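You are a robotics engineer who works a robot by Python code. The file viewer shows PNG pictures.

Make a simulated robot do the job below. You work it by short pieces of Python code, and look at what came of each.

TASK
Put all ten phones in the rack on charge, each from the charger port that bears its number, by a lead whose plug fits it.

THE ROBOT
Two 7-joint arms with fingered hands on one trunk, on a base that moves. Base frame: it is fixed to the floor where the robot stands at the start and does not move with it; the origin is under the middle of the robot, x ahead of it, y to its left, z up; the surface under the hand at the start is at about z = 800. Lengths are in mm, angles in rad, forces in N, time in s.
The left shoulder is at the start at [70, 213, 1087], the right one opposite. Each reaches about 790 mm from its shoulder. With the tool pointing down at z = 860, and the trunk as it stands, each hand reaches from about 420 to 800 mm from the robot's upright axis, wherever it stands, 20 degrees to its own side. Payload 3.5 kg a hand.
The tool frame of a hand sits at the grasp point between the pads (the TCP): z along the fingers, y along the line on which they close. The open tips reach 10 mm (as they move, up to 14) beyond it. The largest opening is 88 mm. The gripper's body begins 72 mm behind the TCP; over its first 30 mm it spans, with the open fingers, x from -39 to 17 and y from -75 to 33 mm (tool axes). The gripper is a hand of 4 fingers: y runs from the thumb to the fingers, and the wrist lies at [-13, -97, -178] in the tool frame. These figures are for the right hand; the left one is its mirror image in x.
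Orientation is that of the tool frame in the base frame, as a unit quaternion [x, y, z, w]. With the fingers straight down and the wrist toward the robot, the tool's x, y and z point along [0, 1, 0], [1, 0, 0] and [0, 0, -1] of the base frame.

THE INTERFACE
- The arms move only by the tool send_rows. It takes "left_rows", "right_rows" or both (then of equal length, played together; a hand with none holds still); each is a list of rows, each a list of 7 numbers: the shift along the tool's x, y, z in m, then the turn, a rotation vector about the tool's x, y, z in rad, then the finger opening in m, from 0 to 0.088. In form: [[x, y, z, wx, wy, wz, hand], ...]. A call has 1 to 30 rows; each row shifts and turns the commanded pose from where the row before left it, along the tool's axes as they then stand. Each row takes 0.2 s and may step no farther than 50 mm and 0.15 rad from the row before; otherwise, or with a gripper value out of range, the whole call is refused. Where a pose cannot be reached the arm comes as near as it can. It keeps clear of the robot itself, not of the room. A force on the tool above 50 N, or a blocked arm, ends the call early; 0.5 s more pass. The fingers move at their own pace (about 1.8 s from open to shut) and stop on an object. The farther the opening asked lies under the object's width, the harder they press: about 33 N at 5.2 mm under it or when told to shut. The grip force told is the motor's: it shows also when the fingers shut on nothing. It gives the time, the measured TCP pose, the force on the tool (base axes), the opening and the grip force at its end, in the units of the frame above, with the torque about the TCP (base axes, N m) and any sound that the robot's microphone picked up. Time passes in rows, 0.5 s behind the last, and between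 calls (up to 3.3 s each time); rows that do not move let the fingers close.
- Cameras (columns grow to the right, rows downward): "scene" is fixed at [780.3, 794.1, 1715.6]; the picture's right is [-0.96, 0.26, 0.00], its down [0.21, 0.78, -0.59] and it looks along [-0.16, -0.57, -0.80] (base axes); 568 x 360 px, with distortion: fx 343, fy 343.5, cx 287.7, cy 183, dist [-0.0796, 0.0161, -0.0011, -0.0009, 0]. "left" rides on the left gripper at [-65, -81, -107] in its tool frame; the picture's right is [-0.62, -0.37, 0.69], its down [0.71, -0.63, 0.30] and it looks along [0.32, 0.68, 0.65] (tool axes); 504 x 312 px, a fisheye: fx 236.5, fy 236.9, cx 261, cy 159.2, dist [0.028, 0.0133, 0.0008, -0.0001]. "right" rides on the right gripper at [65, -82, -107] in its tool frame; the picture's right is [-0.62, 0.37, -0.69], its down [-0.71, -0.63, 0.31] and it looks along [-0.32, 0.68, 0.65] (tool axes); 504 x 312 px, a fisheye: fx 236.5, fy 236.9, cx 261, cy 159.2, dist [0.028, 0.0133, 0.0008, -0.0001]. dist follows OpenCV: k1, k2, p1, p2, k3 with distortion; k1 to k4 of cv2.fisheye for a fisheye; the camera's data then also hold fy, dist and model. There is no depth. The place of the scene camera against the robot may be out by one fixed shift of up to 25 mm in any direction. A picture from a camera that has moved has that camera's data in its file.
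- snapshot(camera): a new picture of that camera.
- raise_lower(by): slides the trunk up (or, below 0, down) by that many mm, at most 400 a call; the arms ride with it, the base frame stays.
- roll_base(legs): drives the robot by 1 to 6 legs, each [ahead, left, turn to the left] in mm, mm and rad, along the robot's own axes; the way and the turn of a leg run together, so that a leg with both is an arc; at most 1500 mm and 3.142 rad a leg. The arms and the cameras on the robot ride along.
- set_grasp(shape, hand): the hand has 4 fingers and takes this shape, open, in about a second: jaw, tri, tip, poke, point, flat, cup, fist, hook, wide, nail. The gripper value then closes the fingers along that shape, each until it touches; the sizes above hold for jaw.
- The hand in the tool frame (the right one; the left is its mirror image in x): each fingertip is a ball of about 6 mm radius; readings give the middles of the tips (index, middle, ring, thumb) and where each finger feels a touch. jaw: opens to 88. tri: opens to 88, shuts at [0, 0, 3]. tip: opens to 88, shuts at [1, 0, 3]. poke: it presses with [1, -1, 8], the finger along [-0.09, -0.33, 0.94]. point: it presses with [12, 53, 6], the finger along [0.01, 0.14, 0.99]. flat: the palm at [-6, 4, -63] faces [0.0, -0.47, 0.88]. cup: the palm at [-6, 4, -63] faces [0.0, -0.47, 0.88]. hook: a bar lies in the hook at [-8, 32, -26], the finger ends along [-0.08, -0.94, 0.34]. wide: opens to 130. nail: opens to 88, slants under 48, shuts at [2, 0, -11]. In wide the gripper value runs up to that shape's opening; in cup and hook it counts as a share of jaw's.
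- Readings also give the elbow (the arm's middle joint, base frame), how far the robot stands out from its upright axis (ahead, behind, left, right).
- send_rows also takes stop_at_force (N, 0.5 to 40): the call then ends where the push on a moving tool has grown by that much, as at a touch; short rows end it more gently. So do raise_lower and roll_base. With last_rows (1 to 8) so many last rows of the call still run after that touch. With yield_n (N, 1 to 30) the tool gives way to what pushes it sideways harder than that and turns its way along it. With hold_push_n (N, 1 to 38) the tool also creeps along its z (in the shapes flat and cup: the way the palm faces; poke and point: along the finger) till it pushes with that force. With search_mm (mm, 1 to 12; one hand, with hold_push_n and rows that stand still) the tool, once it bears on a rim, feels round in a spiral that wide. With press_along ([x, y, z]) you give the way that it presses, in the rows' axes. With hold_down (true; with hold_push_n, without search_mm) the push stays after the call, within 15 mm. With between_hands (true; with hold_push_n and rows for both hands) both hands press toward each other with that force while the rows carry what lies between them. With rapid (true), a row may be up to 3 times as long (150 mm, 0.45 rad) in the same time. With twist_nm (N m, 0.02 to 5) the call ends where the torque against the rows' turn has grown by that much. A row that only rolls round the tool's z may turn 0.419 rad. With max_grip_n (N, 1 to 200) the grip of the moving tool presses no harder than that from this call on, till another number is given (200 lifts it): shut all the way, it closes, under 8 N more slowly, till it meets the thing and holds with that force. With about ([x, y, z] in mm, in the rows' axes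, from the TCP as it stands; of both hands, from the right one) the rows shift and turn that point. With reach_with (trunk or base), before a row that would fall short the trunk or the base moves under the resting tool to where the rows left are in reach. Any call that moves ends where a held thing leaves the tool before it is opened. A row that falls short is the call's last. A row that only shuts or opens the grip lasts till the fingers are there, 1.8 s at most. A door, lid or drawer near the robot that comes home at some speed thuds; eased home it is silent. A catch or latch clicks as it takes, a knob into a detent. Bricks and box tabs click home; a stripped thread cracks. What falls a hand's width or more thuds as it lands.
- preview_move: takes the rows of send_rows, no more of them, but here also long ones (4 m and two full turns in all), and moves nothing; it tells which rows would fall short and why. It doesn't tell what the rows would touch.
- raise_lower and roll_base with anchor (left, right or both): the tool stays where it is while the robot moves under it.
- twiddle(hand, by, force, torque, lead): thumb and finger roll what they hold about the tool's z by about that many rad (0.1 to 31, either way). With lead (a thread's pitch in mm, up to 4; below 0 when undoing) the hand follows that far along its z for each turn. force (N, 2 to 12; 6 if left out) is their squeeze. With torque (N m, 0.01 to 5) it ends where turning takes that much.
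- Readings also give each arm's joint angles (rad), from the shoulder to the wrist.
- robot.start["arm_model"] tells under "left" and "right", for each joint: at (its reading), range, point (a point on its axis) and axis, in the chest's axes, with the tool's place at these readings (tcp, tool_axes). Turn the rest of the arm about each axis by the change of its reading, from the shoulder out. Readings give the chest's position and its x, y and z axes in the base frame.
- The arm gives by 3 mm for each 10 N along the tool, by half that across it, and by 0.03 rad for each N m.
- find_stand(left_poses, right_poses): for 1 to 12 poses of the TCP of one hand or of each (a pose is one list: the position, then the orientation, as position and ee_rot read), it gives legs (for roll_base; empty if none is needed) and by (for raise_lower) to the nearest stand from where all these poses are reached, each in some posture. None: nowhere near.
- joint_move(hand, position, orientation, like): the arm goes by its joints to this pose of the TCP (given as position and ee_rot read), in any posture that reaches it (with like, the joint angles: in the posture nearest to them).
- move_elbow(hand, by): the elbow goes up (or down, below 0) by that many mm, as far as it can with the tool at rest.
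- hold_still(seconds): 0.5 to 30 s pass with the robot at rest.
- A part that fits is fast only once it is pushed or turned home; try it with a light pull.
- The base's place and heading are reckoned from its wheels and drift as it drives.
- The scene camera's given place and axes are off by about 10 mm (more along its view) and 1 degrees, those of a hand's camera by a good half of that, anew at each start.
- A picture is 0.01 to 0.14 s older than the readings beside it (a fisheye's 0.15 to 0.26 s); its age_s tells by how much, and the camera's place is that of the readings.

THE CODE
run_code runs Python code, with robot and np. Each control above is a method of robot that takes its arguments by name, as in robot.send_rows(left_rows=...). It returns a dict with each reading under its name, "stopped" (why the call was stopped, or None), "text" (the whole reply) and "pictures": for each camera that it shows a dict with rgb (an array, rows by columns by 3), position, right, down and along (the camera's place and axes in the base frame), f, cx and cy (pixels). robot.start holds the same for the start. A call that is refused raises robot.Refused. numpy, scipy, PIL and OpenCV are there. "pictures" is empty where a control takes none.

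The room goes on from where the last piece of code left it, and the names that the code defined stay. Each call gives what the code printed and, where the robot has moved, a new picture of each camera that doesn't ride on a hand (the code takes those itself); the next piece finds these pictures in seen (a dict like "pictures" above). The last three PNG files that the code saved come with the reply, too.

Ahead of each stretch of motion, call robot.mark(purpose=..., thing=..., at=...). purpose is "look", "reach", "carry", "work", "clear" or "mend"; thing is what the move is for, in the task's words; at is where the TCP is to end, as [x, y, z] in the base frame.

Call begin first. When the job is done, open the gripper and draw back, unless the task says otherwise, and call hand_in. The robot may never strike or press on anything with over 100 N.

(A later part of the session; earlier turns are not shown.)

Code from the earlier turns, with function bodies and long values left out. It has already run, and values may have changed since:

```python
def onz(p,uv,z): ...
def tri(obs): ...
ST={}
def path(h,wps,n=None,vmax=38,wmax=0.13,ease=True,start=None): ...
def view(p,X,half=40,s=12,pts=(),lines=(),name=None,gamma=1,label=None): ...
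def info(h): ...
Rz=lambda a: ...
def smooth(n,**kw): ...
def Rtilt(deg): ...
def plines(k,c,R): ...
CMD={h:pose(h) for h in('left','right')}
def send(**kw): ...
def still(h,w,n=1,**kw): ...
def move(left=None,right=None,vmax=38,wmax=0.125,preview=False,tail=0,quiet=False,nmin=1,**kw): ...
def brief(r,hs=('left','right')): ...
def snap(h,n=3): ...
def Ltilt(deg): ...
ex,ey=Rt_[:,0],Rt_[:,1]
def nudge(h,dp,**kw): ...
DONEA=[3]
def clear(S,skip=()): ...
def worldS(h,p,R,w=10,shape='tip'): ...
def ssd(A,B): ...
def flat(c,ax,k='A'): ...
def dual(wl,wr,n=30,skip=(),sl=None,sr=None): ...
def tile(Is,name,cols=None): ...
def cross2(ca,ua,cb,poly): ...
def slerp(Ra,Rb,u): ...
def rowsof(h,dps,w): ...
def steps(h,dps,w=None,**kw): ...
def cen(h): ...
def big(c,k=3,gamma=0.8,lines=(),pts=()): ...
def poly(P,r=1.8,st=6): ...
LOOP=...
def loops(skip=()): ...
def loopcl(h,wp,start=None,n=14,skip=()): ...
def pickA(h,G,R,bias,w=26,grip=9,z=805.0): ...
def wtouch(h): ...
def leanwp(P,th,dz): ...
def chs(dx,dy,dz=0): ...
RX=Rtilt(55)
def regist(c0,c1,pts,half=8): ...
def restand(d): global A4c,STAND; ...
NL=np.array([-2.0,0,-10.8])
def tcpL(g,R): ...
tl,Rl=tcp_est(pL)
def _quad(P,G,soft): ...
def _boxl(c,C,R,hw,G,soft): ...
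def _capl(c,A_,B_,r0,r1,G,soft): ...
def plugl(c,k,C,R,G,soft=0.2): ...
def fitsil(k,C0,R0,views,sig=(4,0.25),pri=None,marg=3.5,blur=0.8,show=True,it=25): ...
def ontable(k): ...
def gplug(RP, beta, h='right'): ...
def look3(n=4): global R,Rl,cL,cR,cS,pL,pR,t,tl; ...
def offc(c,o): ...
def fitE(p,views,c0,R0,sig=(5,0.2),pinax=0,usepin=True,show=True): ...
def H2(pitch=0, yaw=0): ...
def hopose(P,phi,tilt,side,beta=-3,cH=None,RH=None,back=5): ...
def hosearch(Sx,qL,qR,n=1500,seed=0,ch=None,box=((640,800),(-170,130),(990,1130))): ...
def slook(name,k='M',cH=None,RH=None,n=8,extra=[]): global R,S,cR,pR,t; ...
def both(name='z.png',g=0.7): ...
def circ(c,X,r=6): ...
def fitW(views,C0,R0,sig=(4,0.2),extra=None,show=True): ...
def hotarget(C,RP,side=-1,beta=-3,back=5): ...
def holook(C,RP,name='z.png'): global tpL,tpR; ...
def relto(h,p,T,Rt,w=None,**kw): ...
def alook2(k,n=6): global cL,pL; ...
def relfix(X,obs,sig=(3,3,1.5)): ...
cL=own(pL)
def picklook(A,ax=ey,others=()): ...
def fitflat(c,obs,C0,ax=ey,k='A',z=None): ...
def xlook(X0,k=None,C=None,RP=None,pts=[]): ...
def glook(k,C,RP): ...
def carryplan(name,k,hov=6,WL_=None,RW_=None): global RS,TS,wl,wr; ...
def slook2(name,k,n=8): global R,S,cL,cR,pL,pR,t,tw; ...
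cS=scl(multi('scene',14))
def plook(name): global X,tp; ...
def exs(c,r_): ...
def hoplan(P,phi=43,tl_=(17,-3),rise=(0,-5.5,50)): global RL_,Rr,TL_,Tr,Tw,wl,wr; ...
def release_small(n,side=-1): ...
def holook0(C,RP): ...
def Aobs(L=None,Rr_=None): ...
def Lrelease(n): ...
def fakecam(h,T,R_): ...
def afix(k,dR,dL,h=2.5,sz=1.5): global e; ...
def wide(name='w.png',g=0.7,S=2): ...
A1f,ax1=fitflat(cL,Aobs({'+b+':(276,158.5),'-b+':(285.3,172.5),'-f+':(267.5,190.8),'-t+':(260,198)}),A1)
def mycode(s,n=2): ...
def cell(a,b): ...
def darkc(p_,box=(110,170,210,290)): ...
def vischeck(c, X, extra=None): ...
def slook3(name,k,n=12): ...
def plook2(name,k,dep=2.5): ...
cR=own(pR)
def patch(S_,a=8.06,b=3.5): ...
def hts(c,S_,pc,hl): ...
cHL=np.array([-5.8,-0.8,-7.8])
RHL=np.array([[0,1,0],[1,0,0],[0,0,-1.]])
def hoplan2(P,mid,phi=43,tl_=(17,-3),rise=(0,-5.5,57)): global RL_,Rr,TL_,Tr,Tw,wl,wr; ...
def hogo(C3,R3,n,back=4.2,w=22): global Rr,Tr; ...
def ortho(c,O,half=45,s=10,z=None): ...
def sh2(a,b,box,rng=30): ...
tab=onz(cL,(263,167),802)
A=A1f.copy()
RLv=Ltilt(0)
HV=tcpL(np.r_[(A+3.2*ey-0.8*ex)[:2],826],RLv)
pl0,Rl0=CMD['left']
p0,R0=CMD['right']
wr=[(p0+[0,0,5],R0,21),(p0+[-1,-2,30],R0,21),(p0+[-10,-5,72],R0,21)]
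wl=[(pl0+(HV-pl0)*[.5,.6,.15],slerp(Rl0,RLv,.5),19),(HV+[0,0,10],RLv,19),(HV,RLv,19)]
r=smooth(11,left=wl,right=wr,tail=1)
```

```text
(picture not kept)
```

```python
A1g,ax1=fitflat(cL,Aobs({'+b+':(288.7,180.3),'-b+':(298.7,196.3),'-b-':(304.2,198),'+f+':(271,198.5),'+t+':(264.5,208.5)}),A)
tp=[tl+Rl@np.array(ST['left_fingertips'][i]) for i in(0,3)];m=(tp[0]+tp[1])/2
C_,R_=flat(A1g,ax1);print('pinch in plug',(R_.T@(m-C_)).round(1),np.degrees(np.arctan2(-ax1[0],ax1[1])),np.degrees(np.arctan2(Rl[1,1],Rl[0,1])))
pl0,Rl0=CMD['left'];Rn=Rz(np.radians(-1.5))@Rl0
g=C_+R_[:,1]*3.2-R_[:,0]*0.4;d=np.r_[(g-m)[:2],0];print(d)
pin=pl0+Rl0@NL+d
robot.mark(purpose='reach',thing='large plug of the lead for phone 8',at=[663,570,796])
r=move(left=[(tcpL(pin+[0,0,-6],Rn),Rn,19),(tcpL(pin+[0,0,-14],Rn),Rn,19)],nmin=3,quiet=True)
r=nudge('left',[0,0,-9],stop_at_force=2.5);info('left');print(r['left_position'],r['stopped'])
look3();picklook(A1g,ax1)
```

```text
C [663.3 564.9 803.2] yaw 0.5 res [-0.2  0.3 -0.2 -0.2  0.   0.1  0.4 -0.2  0.2 -0. ]
pinch in plug [-1.6  4.  21. ] -1.7378345231444248 -2.1647224273834467
[ 1.13 -0.84  0.  ]
t 903.2 stopped=stopped in row 1 (left hand): the force on the tool changed by as much as was asked; the commanded pose now lies on the row's line, as far along as the tool got
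 left p=[664.0, 570.9, 796.7] F=[-0.1, 1.1, 0.6] w=18.5 g=0.0 q=[ 1.58  0.28  1.07  1.59  0.83  0.61 -0.4 ]
   touch [[-4.6, 11.7, -3.0], None, None, None]
  err left [-0.1  0.4  4.5] [-0.  -0.   0.2]
  tips [[-2.1, 14.9, -10.1], [-0.9, -15.9, -11.2]] mid [663.4 569.4 807.4] touch [[-4.6, 11.7, -3.0], None, None, None]
[664.0, 570.9, 796.7] stopped in row 1 (left hand): the force on the tool changed by as much as was asked; the commanded pose now lies on the row's line, as far along as the tool got
tips [array([678.7, 568.1, 805.7]), array([648. , 571.2, 806.8])]
at 903 s; pictures: scene, z.png
```

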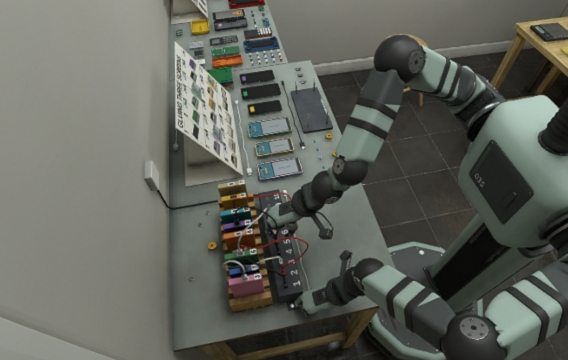

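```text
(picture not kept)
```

```python
r=still('left',0,5,hold_push_n=3,max_grip_n=6);brief(r,['left']);info('left')
if r['left_width']>8:
    robot.mark(purpose='carry',thing='lead for phone 8',at=[662,570,818])
    r=steps('left',[[0,0,4],[-0.5,0,8],[-1.5,0,8],[0,0,0]],0,max_grip_n=7)
look3();tile([view(cL,(262,195),40,20,gamma=0.65,lines=plines('A',tl+Rl@cHL,Rl@RHL))],'z.png',1)
```

```text
t 905.1 stopped=None
 left p=[664.3, 569.3, 795.0] F=[-0.21, 0.04, 2.82] w=12.3 g=6.3 q=[ 1.58  0.28  1.07  1.58  0.83  0.61 -0.41]
   touch [[-3.2, 6.9, -7.3], None, None, [-2.2, -10.1, -10.9]]
  tips [[-2.8, 11.4, -11.8], [-1.0, -13.8, -12.5]] mid [663.  567.5 807.2] touch [[-3.2, 6.9, -7.3], None, None, [-2.2, -10.1, -10.9]]
t 906.2 stopped=None
 left p=[662.8, 570.6, 814.4] F=[0.7, -0.3, 0.2] w=11.3 g=6.7 q=[ 1.62  0.29  1.09  1.63  0.88  0.59 -0.37]
   touch [[-1.9, 6.7, -10.6], None, None, [-2.6, -8.8, -11.0]]
  tips [[-3.1, 11.7, -9.1], [-2.6, -13.0, -11.3]] mid [662.  567.8 824.6] touch [[-1.9, 6.7, -10.6], None, None, [-2.6, -8.8, -11.0]]
at 906 s; pictures: scene, z.png
```

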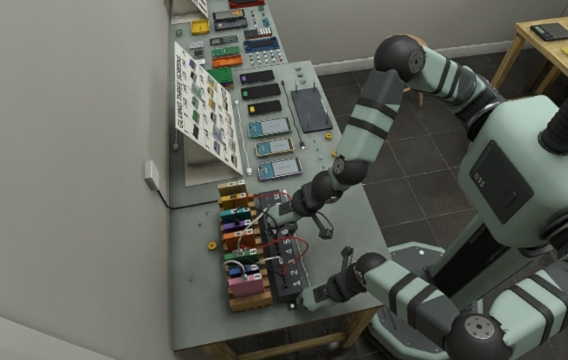

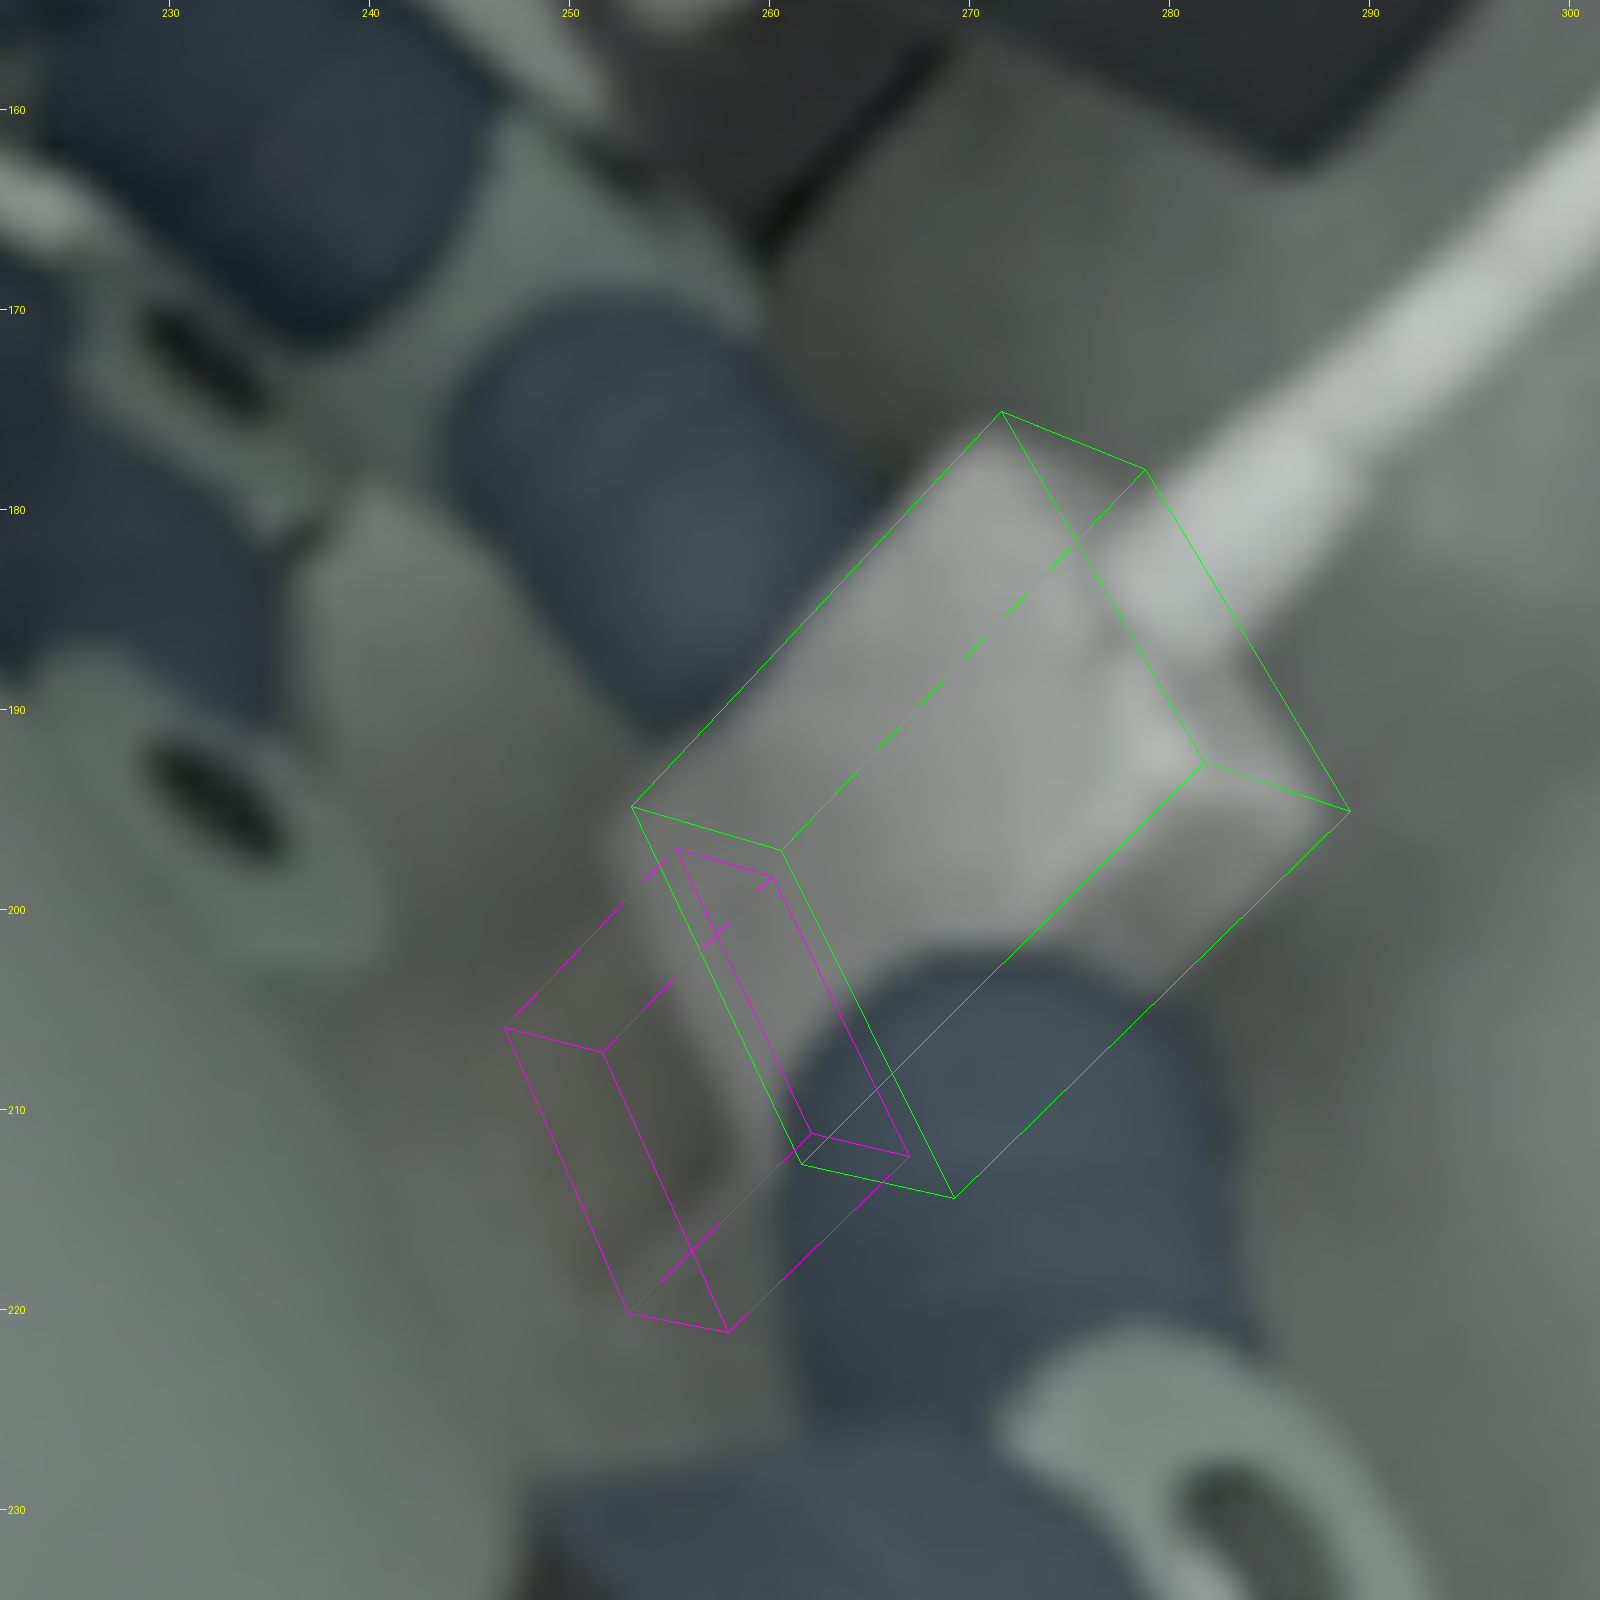

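```python
cHL=np.array([-4.4,-0.8,-8.3])
p0,R0=CMD['right'];pl0,Rl0=CMD['left']
wl=[(tcpL([640,572,850],RLv),RLv,0),(tcpL([590,568,930],RLv),RLv,0),(tcpL([565,550,1030],RLv),RLv,0),(tcpL([557,532,1120],RLv),RLv,0),(tcpL([555,520,1146],RLv),RLv,0)]
wr=[(np.array([665,418,962.]),R0,21),(np.array([620,380,968.]),Rtilt(20),21),(np.array([575,338,945.]),Rtilt(45),20),(np.array([555,330,900.]),RX,20)]
dual(wl,wr);print(loopcl('right',wr),loopcl('left',wl))
f_,L_=path('right',wr,start=CMD['right']);print([{k:round(ssd(worldS('right',*f_(u)),poly(LOOP[k]))) for k in (2,5,6)} for u in np.linspace(0,.6,7)])
fl_,_=path('left',wl,start=CMD['left'])
for u in np.linspace(0,1,11): print(fl_(u)[0].round(),f_(u)[0].round())
tx=move(left=wl,right=wr,preview=True,nmin=18)
```

```text
mutual 53 at 4; dist [200. 196. 189. 188. 188. 190. 198. 213. 234. 265. 304.]
  left clear 3.4 ('charger', 0.0) ikerr 3.3 margin 0.02 [ 2.39  0.23  1.49  1.93  1.45 -0.14  0.1 ]
  right clear 35.3 ('orange', 0.0) ikerr 0.0 margin 0.28 [ 2.08  1.21  0.24  2.14 -0.35  0.04 -0.67]
[-5, -3, 10, 14, 11, 18, 17, 19, 27, 38, 51, 65, 83, 105] [45, 59, 69, 73, 77, 80, 81, 88, 99, 110, 122, 137, 153, 169]
[{2: 22, 5: 30, 6: -5}, {2: 36, 5: 26, 6: -5}, {2: 50, 5: 17, 6: 18}, {2: 65, 5: 11, 6: 35}, {2: 82, 5: 18, 6: 53}, {2: 100, 5: 18, 6: 70}, {2: 118, 5: 25, 6: 84}]
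[662. 569. 815.] [710. 427. 947.]
[639. 574. 841.] [680. 421. 957.]
[620. 572. 871.] [657. 412. 963.]
[602. 571. 901.] [643. 399. 965.]
[587. 568. 932.] [628. 387. 967.]
[578. 562. 966.] [615. 375. 966.]
[ 570.  556. 1000.] [604. 365. 960.]
[ 564.  549. 1034.] [592. 354. 954.]
[ 561.  542. 1068.] [580. 343. 948.]
[ 558.  535. 1103.] [568. 335. 929.]
[ 555.  522. 1135.] [555. 330. 900.]
18 every row is in reach
left fingertips at the last pose, as now bent (base frame): [[566.0, 520.0, 1144.0], [554.0, 530.0, 1183.0], [552.0, 544.0, 1189.0], [542.0, 522.0, 1146.0]]
right fingertips at the last pose, as now bent (base frame): [[572.0, 332.0, 899.0], [551.0, 295.0, 917.0], [548.0, 280.0, 910.0], [539.0, 333.0, 900.0]]
at 906 s; pictures: scene
```

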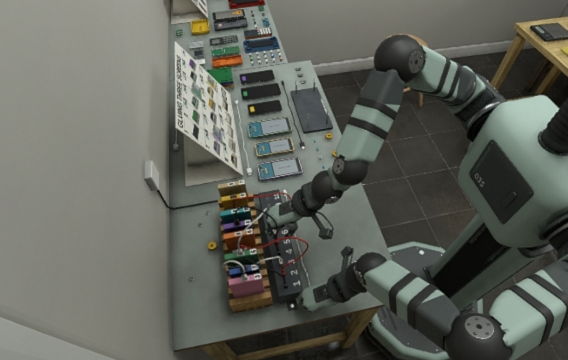

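```python
wr=[(np.array([660,421,960.]),R0,21),(np.array([612,385,966.]),Rtilt(20),21),(np.array([572,340,943.]),Rtilt(45),20),(np.array([555,330,900.]),RX,20)]
robot.mark(purpose='carry',thing='white lead (for phone 8), by its large plug',at=[555,522,1135])
r=smooth(20,left=wl,right=wr,tail=1);info('left');print(r.get('heard'))
def brightc(p_,box=(130,175,215,290)):
    from scipy.ndimage import uniform_filter
    im=np.asarray(p_['rgb'],float).mean(2)[box[1]:box[3],box[0]:box[2]];f=uniform_filter(im,7);j,i=np.unravel_index(f.argmax(),f.shape);return (int(i+box[0]),int(j+box[1]))
print([brightc(snap('right',1)) for i in range(8)])
look3(4)
X0=np.array([555,441,825.])
tile([big(cR,2),view(cS,(700,420,950),75,6,gamma=0.7),view(cR,X0,30,15,gamma=0.8),view(cS,X0,30,15,gamma=0.8)],'z.png',2)
```

```text
t 911.3 stopped=None
 left p=[555.5, 523.6, 1133.9] F=[0.4, -0.5, -1.1] w=11.2 g=8.0 q=[ 2.56  0.21  1.29  1.96  1.23 -0.23  0.14]
   touch [[-2.2, 6.8, -10.0], None, None, [-2.3, -9.6, -10.8]]
 right p=[555.8, 330.9, 899.3] F=[0.0, 0.2, -0.6] w=18.0 g=0.1 q=[ 2.08  1.2   0.23  2.14 -0.36  0.04 -0.67]
  err left [ 0.4  1.6 -1.3] [ 0.1  0.1 -0.4]
  err right [ 0.8  0.9 -0.7] [-0.   0.1  0. ]
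  tips [[-3.1, 11.7, -9.1], [-1.5, -14.2, -11.6]] mid [ 554.2  521.3 1144.2] touch [[-2.2, 6.8, -10.0], None, None, [-2.3, -9.6, -10.8]]
None
[(142, 175), (136, 264), (182, 183), (173, 267), (188, 237), (144, 187), (130, 253), (183, 197)]
at 923 s; pictures: scene, z.png
```

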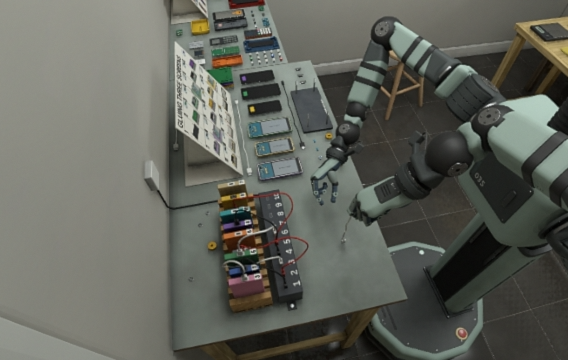

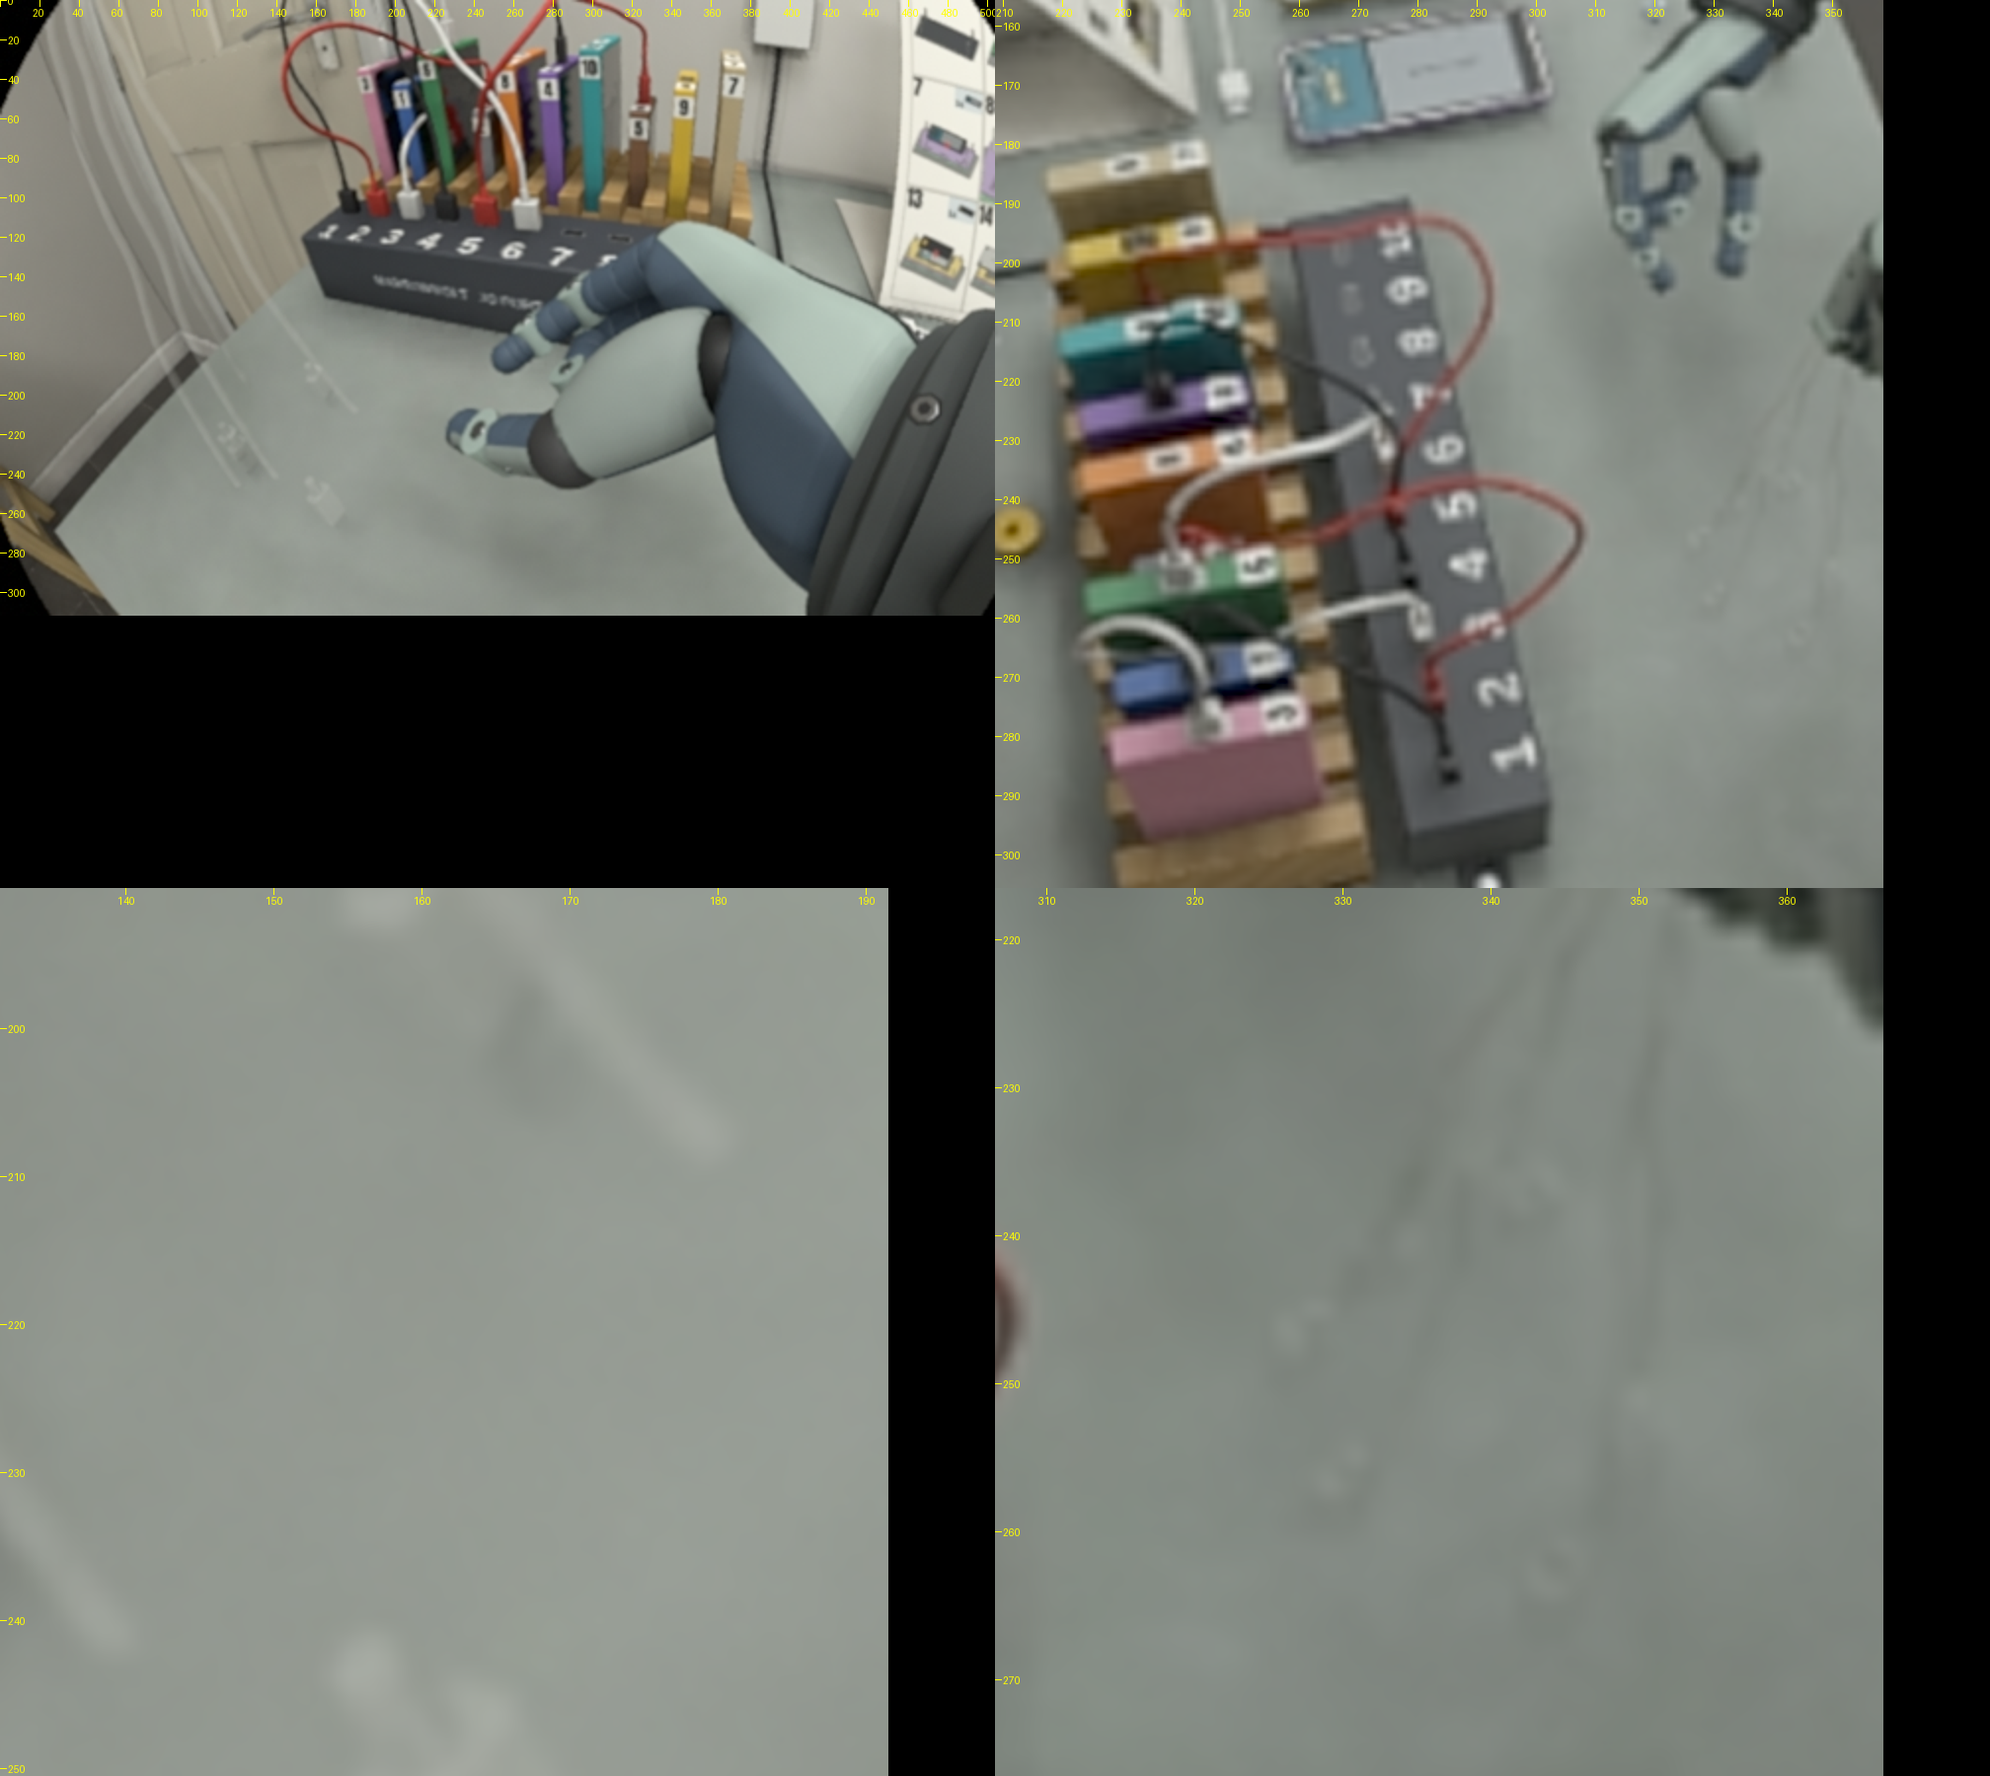

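```python
out=[]
for i in range(30):
    p_=snap('right',1);out.append(brightc(p_,(95,160,215,290)))
print(out)
look3(3)
tile([big(cR,2),view(cS,(700,420,950),75,6,gamma=0.7),view(cR,X0,30,15,gamma=0.8),view(cS,X0,30,15,gamma=0.8)],'z.png',2)
```

```text
[(134, 234), (164, 211), (138, 212), (147, 238), (156, 200), (151, 205), (150, 209), (150, 211), (149, 213), (149, 213), (149, 213), (149, 213), (149, 213), (149, 213), (149, 213), (149, 213), (149, 213), (149, 213), (149, 213), (149, 213), (149, 213), (149, 213), (149, 213), (149, 213), (149, 213), (149, 213), (149, 213), (149, 213), (149, 214), (149, 214)]
at 931 s; pictures: z.png
```

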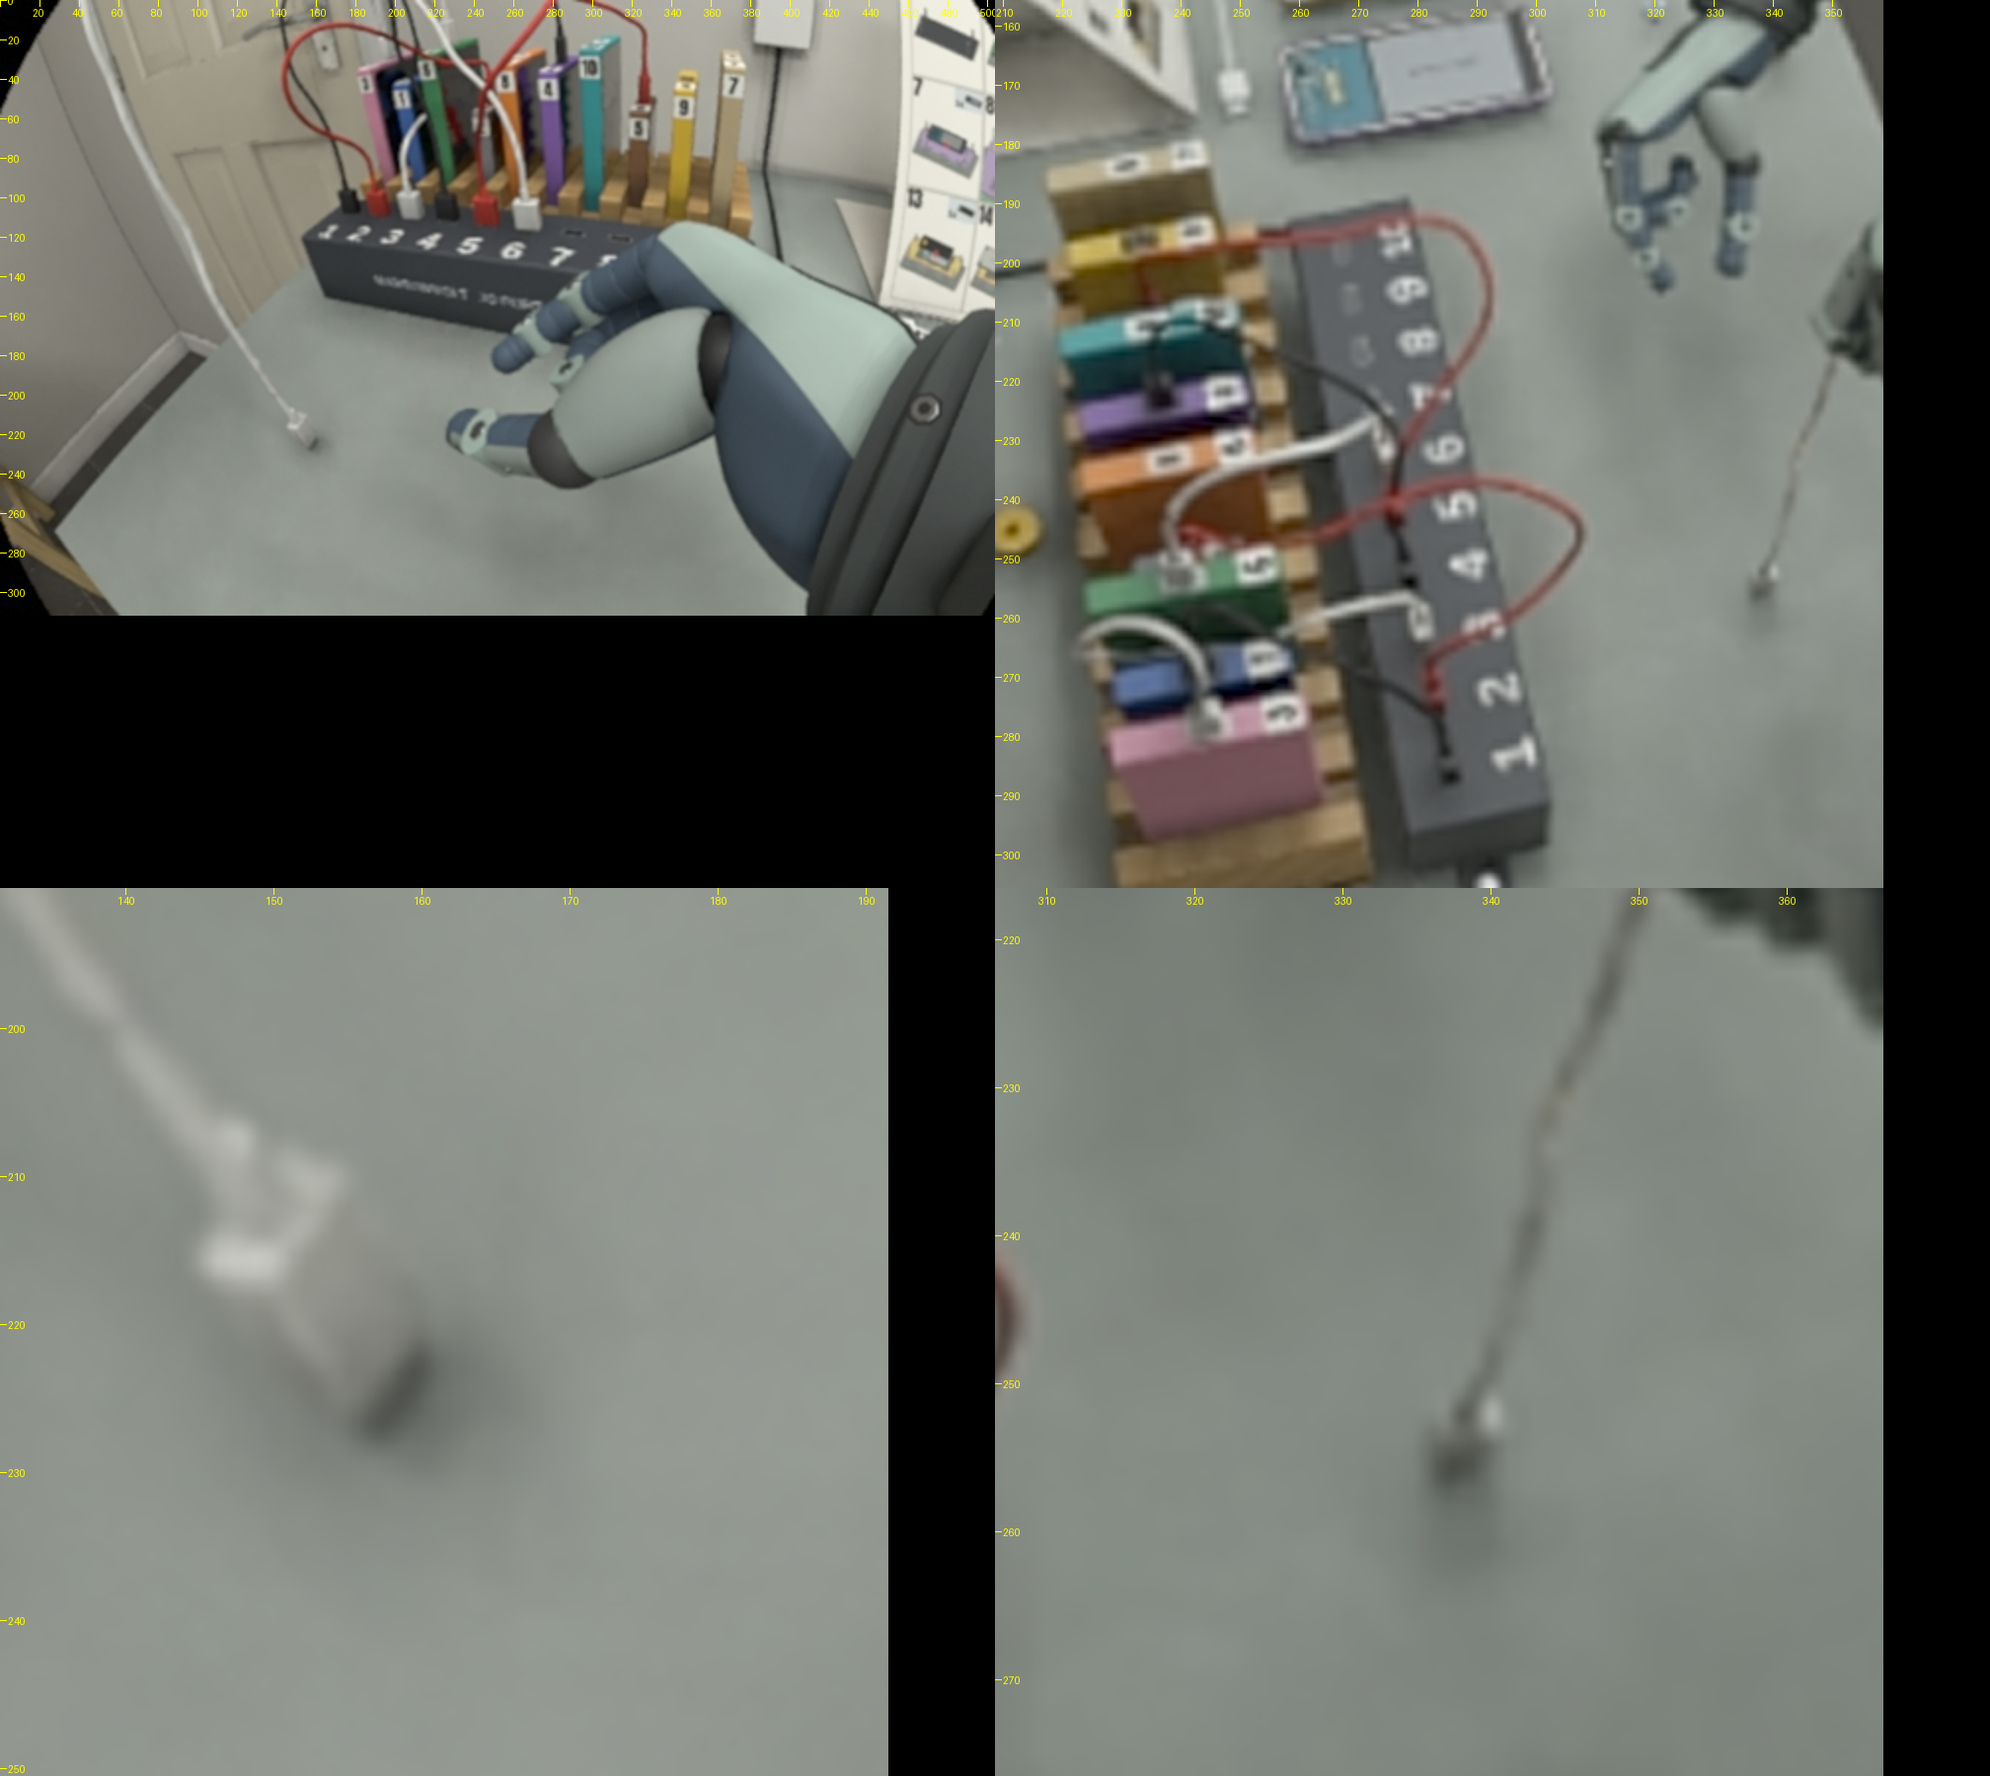

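```python
X,e=tri([(cR,(153,217.3)),(cS,(338.3,254.3))]);print(X,e)
CM,RM=X,np.array([[1,0,0],[0,0,1],[0,-1,0.]])
tile([view(cS,(730,420,950),60,15,gamma=0.7,lines=[np.array(v,float) for v in LOOP.values()]),view(cR,(240,60),110,8,gamma=0.7,lines=[np.array(v,float) for v in LOOP.values()])],'z.png',1)
tile([view(cL,tl+Rl@cHL,40,12,gamma=0.65,lines=plines('A',tl+Rl@cHL,Rl@RHL)),big(cL,2)],'s.png',2)
```

```text
[558.32 461.33 818.68] [array([-0.2,  0.2]), array([-0.1, -0. ])]
at 931 s; pictures: z.png, s.png
```

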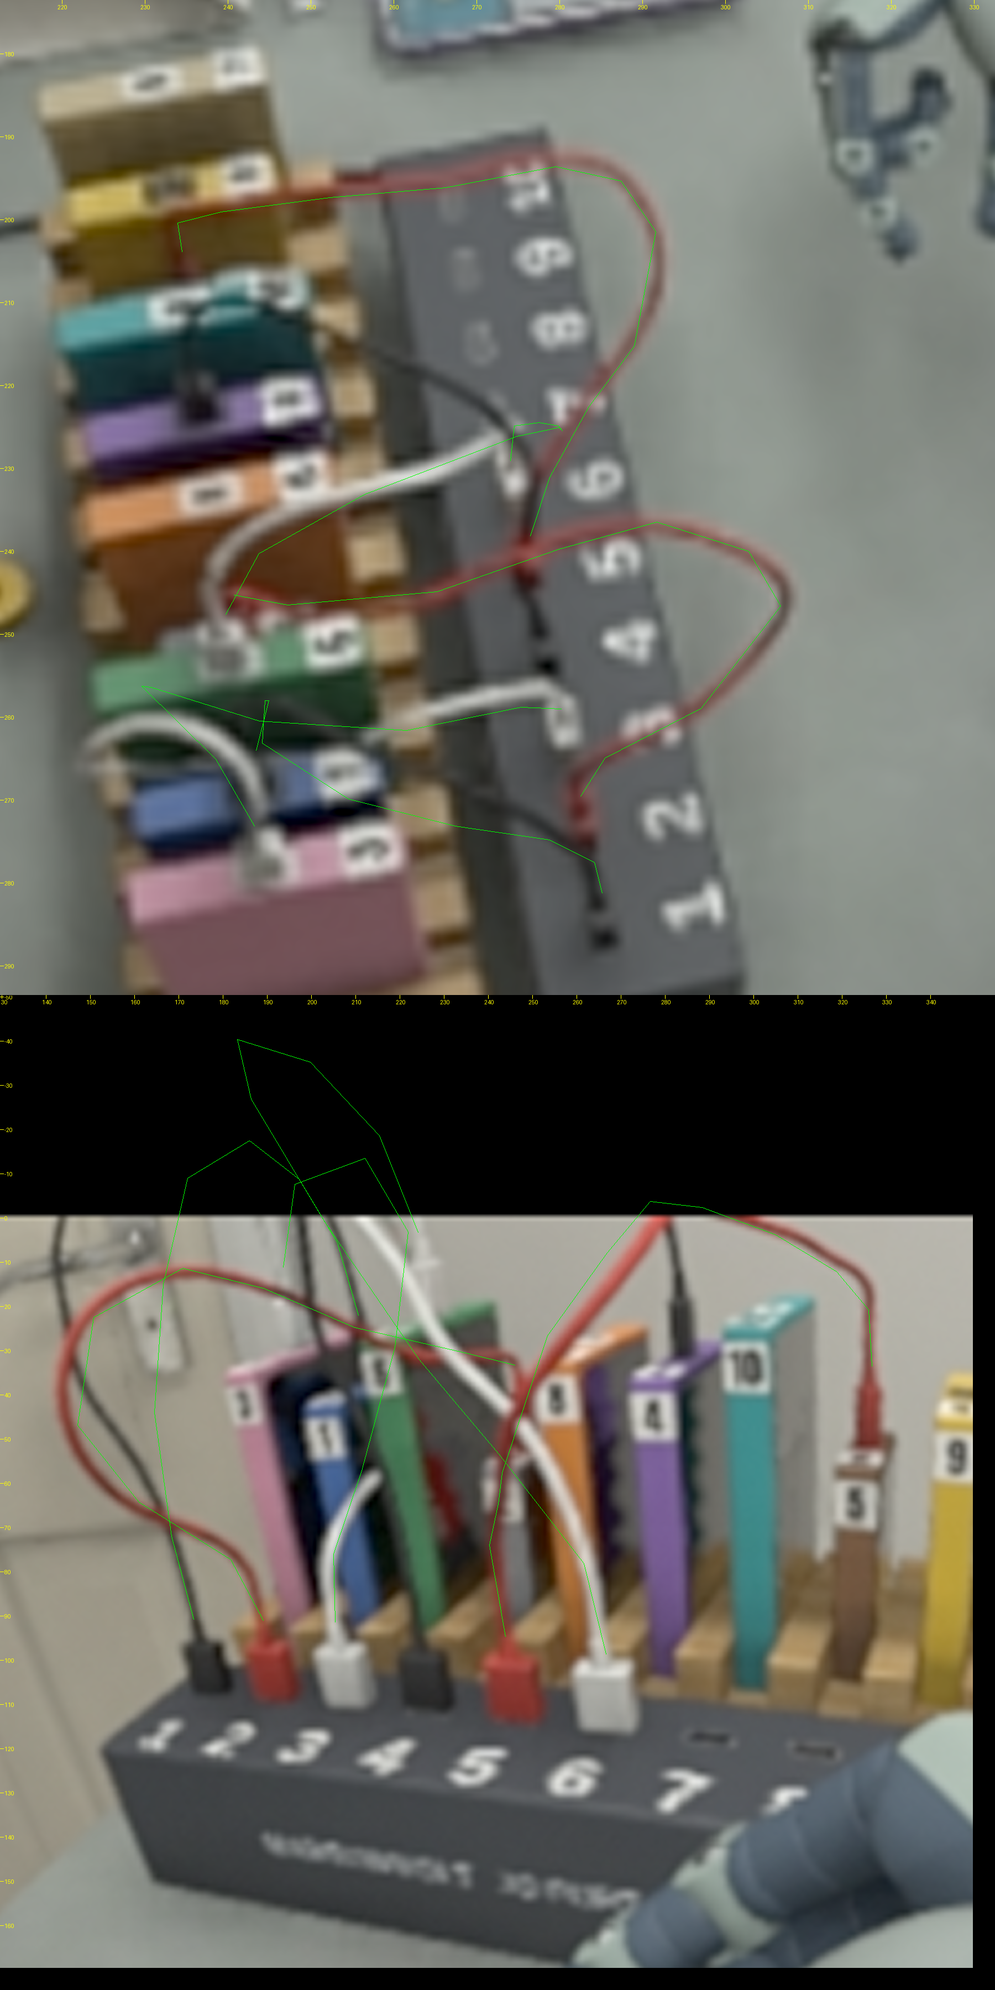

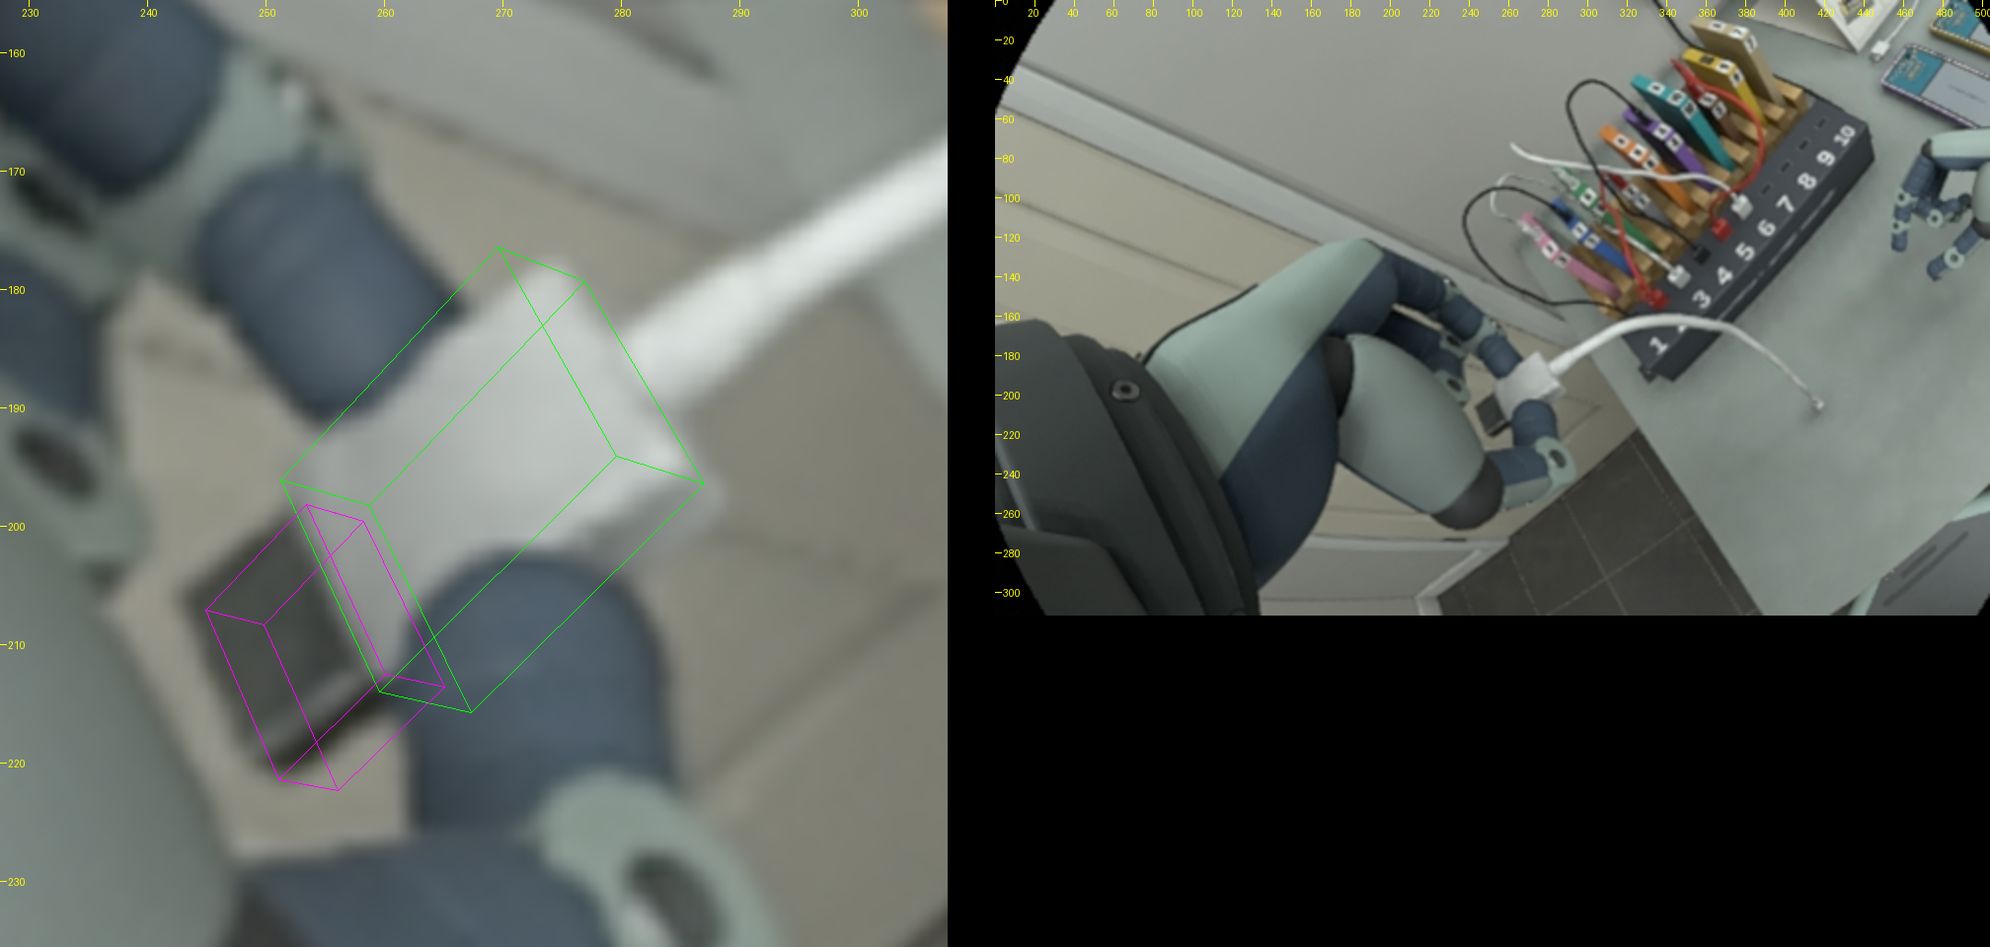

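```python
s4=[(236,221),(236,213),(240,210.3),(250,213),(262,218),(272,223),(277,231),(276,240),(277,250)]
for u in [(318,50),(303,41),(293,46),(290,56),(296,75),(308,95),(325,108),(345,118)]:
    d,X_=cross2(cL,u,cS,s4);print('4',u,round(d,1),X_.round())
s6=[(274,229),(273,226),(262,230),(248,234),(241,238),(238,244),(239,251)]
for u in [(368,93),(345,89),(310,86),(280,82),(266,77),(262,73)]:
    d,X_=cross2(cL,u,cS,s6);print('6',u,round(d,1),X_.round())
wl=[(tcpL([555,517,1141],RLv),RLv,0),(tcpL([556,494,1135],RLv),RLv,0),(tcpL([557,452,1120],RLv),RLv,0)]
wr=[(np.array([558,389,852.]),RX,20)]
robot.mark(purpose='reach',thing='small plug of the white lead (for phone 8)',at=[558,445,817])
r=smooth(11,left=wl,right=wr,tail=1);info('left')
look3(6);X0=np.array([558,454,812.]);xlook(X0)
```

```text
4 (318, 50) 0.0 [809. 372. 989.]
4 (303, 41) 0.3 [ 797.  384. 1032.]
4 (293, 46) 0.0 [ 782.  404. 1051.]
4 (290, 56) 0.1 [ 763.  421. 1056.]
4 (296, 75) 0.1 [ 736.  439. 1046.]
4 (308, 95) 0.0 [ 723.  450. 1017.]
4 (325, 108) 0.0 [727. 447. 968.]
4 (345, 118) 0.0 [725. 436. 914.]
6 (368, 93) 0.0 [738. 370. 892.]
6 (345, 89) 0.0 [738. 400. 948.]
6 (310, 86) 0.0 [ 729.  438. 1019.]
6 (280, 82) 0.0 [ 732.  460. 1063.]
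6 (266, 77) 0.0 [ 755.  467. 1071.]
6 (262, 73) 0.0 [ 778.  466. 1066.]
t 933.2 stopped=None
 left p=[557.2, 456.4, 1107.2] F=[0.5, -0.6, -0.7] w=10.7 g=6.7 q=[ 2.51 -0.02  1.29  1.81  1.2  -0.21  0.22]
   touch [[-2.1, 7.5, -10.2], None, None, [-1.5, -9.1, -11.2]]
 right p=[558.4, 388.9, 852.6] F=[0.8, 0.3, 0.1] w=18.0 g=0.0 q=[ 1.7   0.95  0.41  2.07 -0.59  0.24 -0.68]
  err left [ 0.1  2.4 -2. ] [ 0.1  0.1 -0.4]
  err right [ 0.4 -0.1  0.6] [-0.   0.1  0. ]
  tips [[-3.1, 11.7, -9.1], [-1.7, -12.8, -10.8]] mid [ 556.6  454.  1117.1] touch [[-2.1, 7.5, -10.2], None, None, [-1.5, -9.1, -11.2]]
at 933 s; pictures: scene, z.png
```

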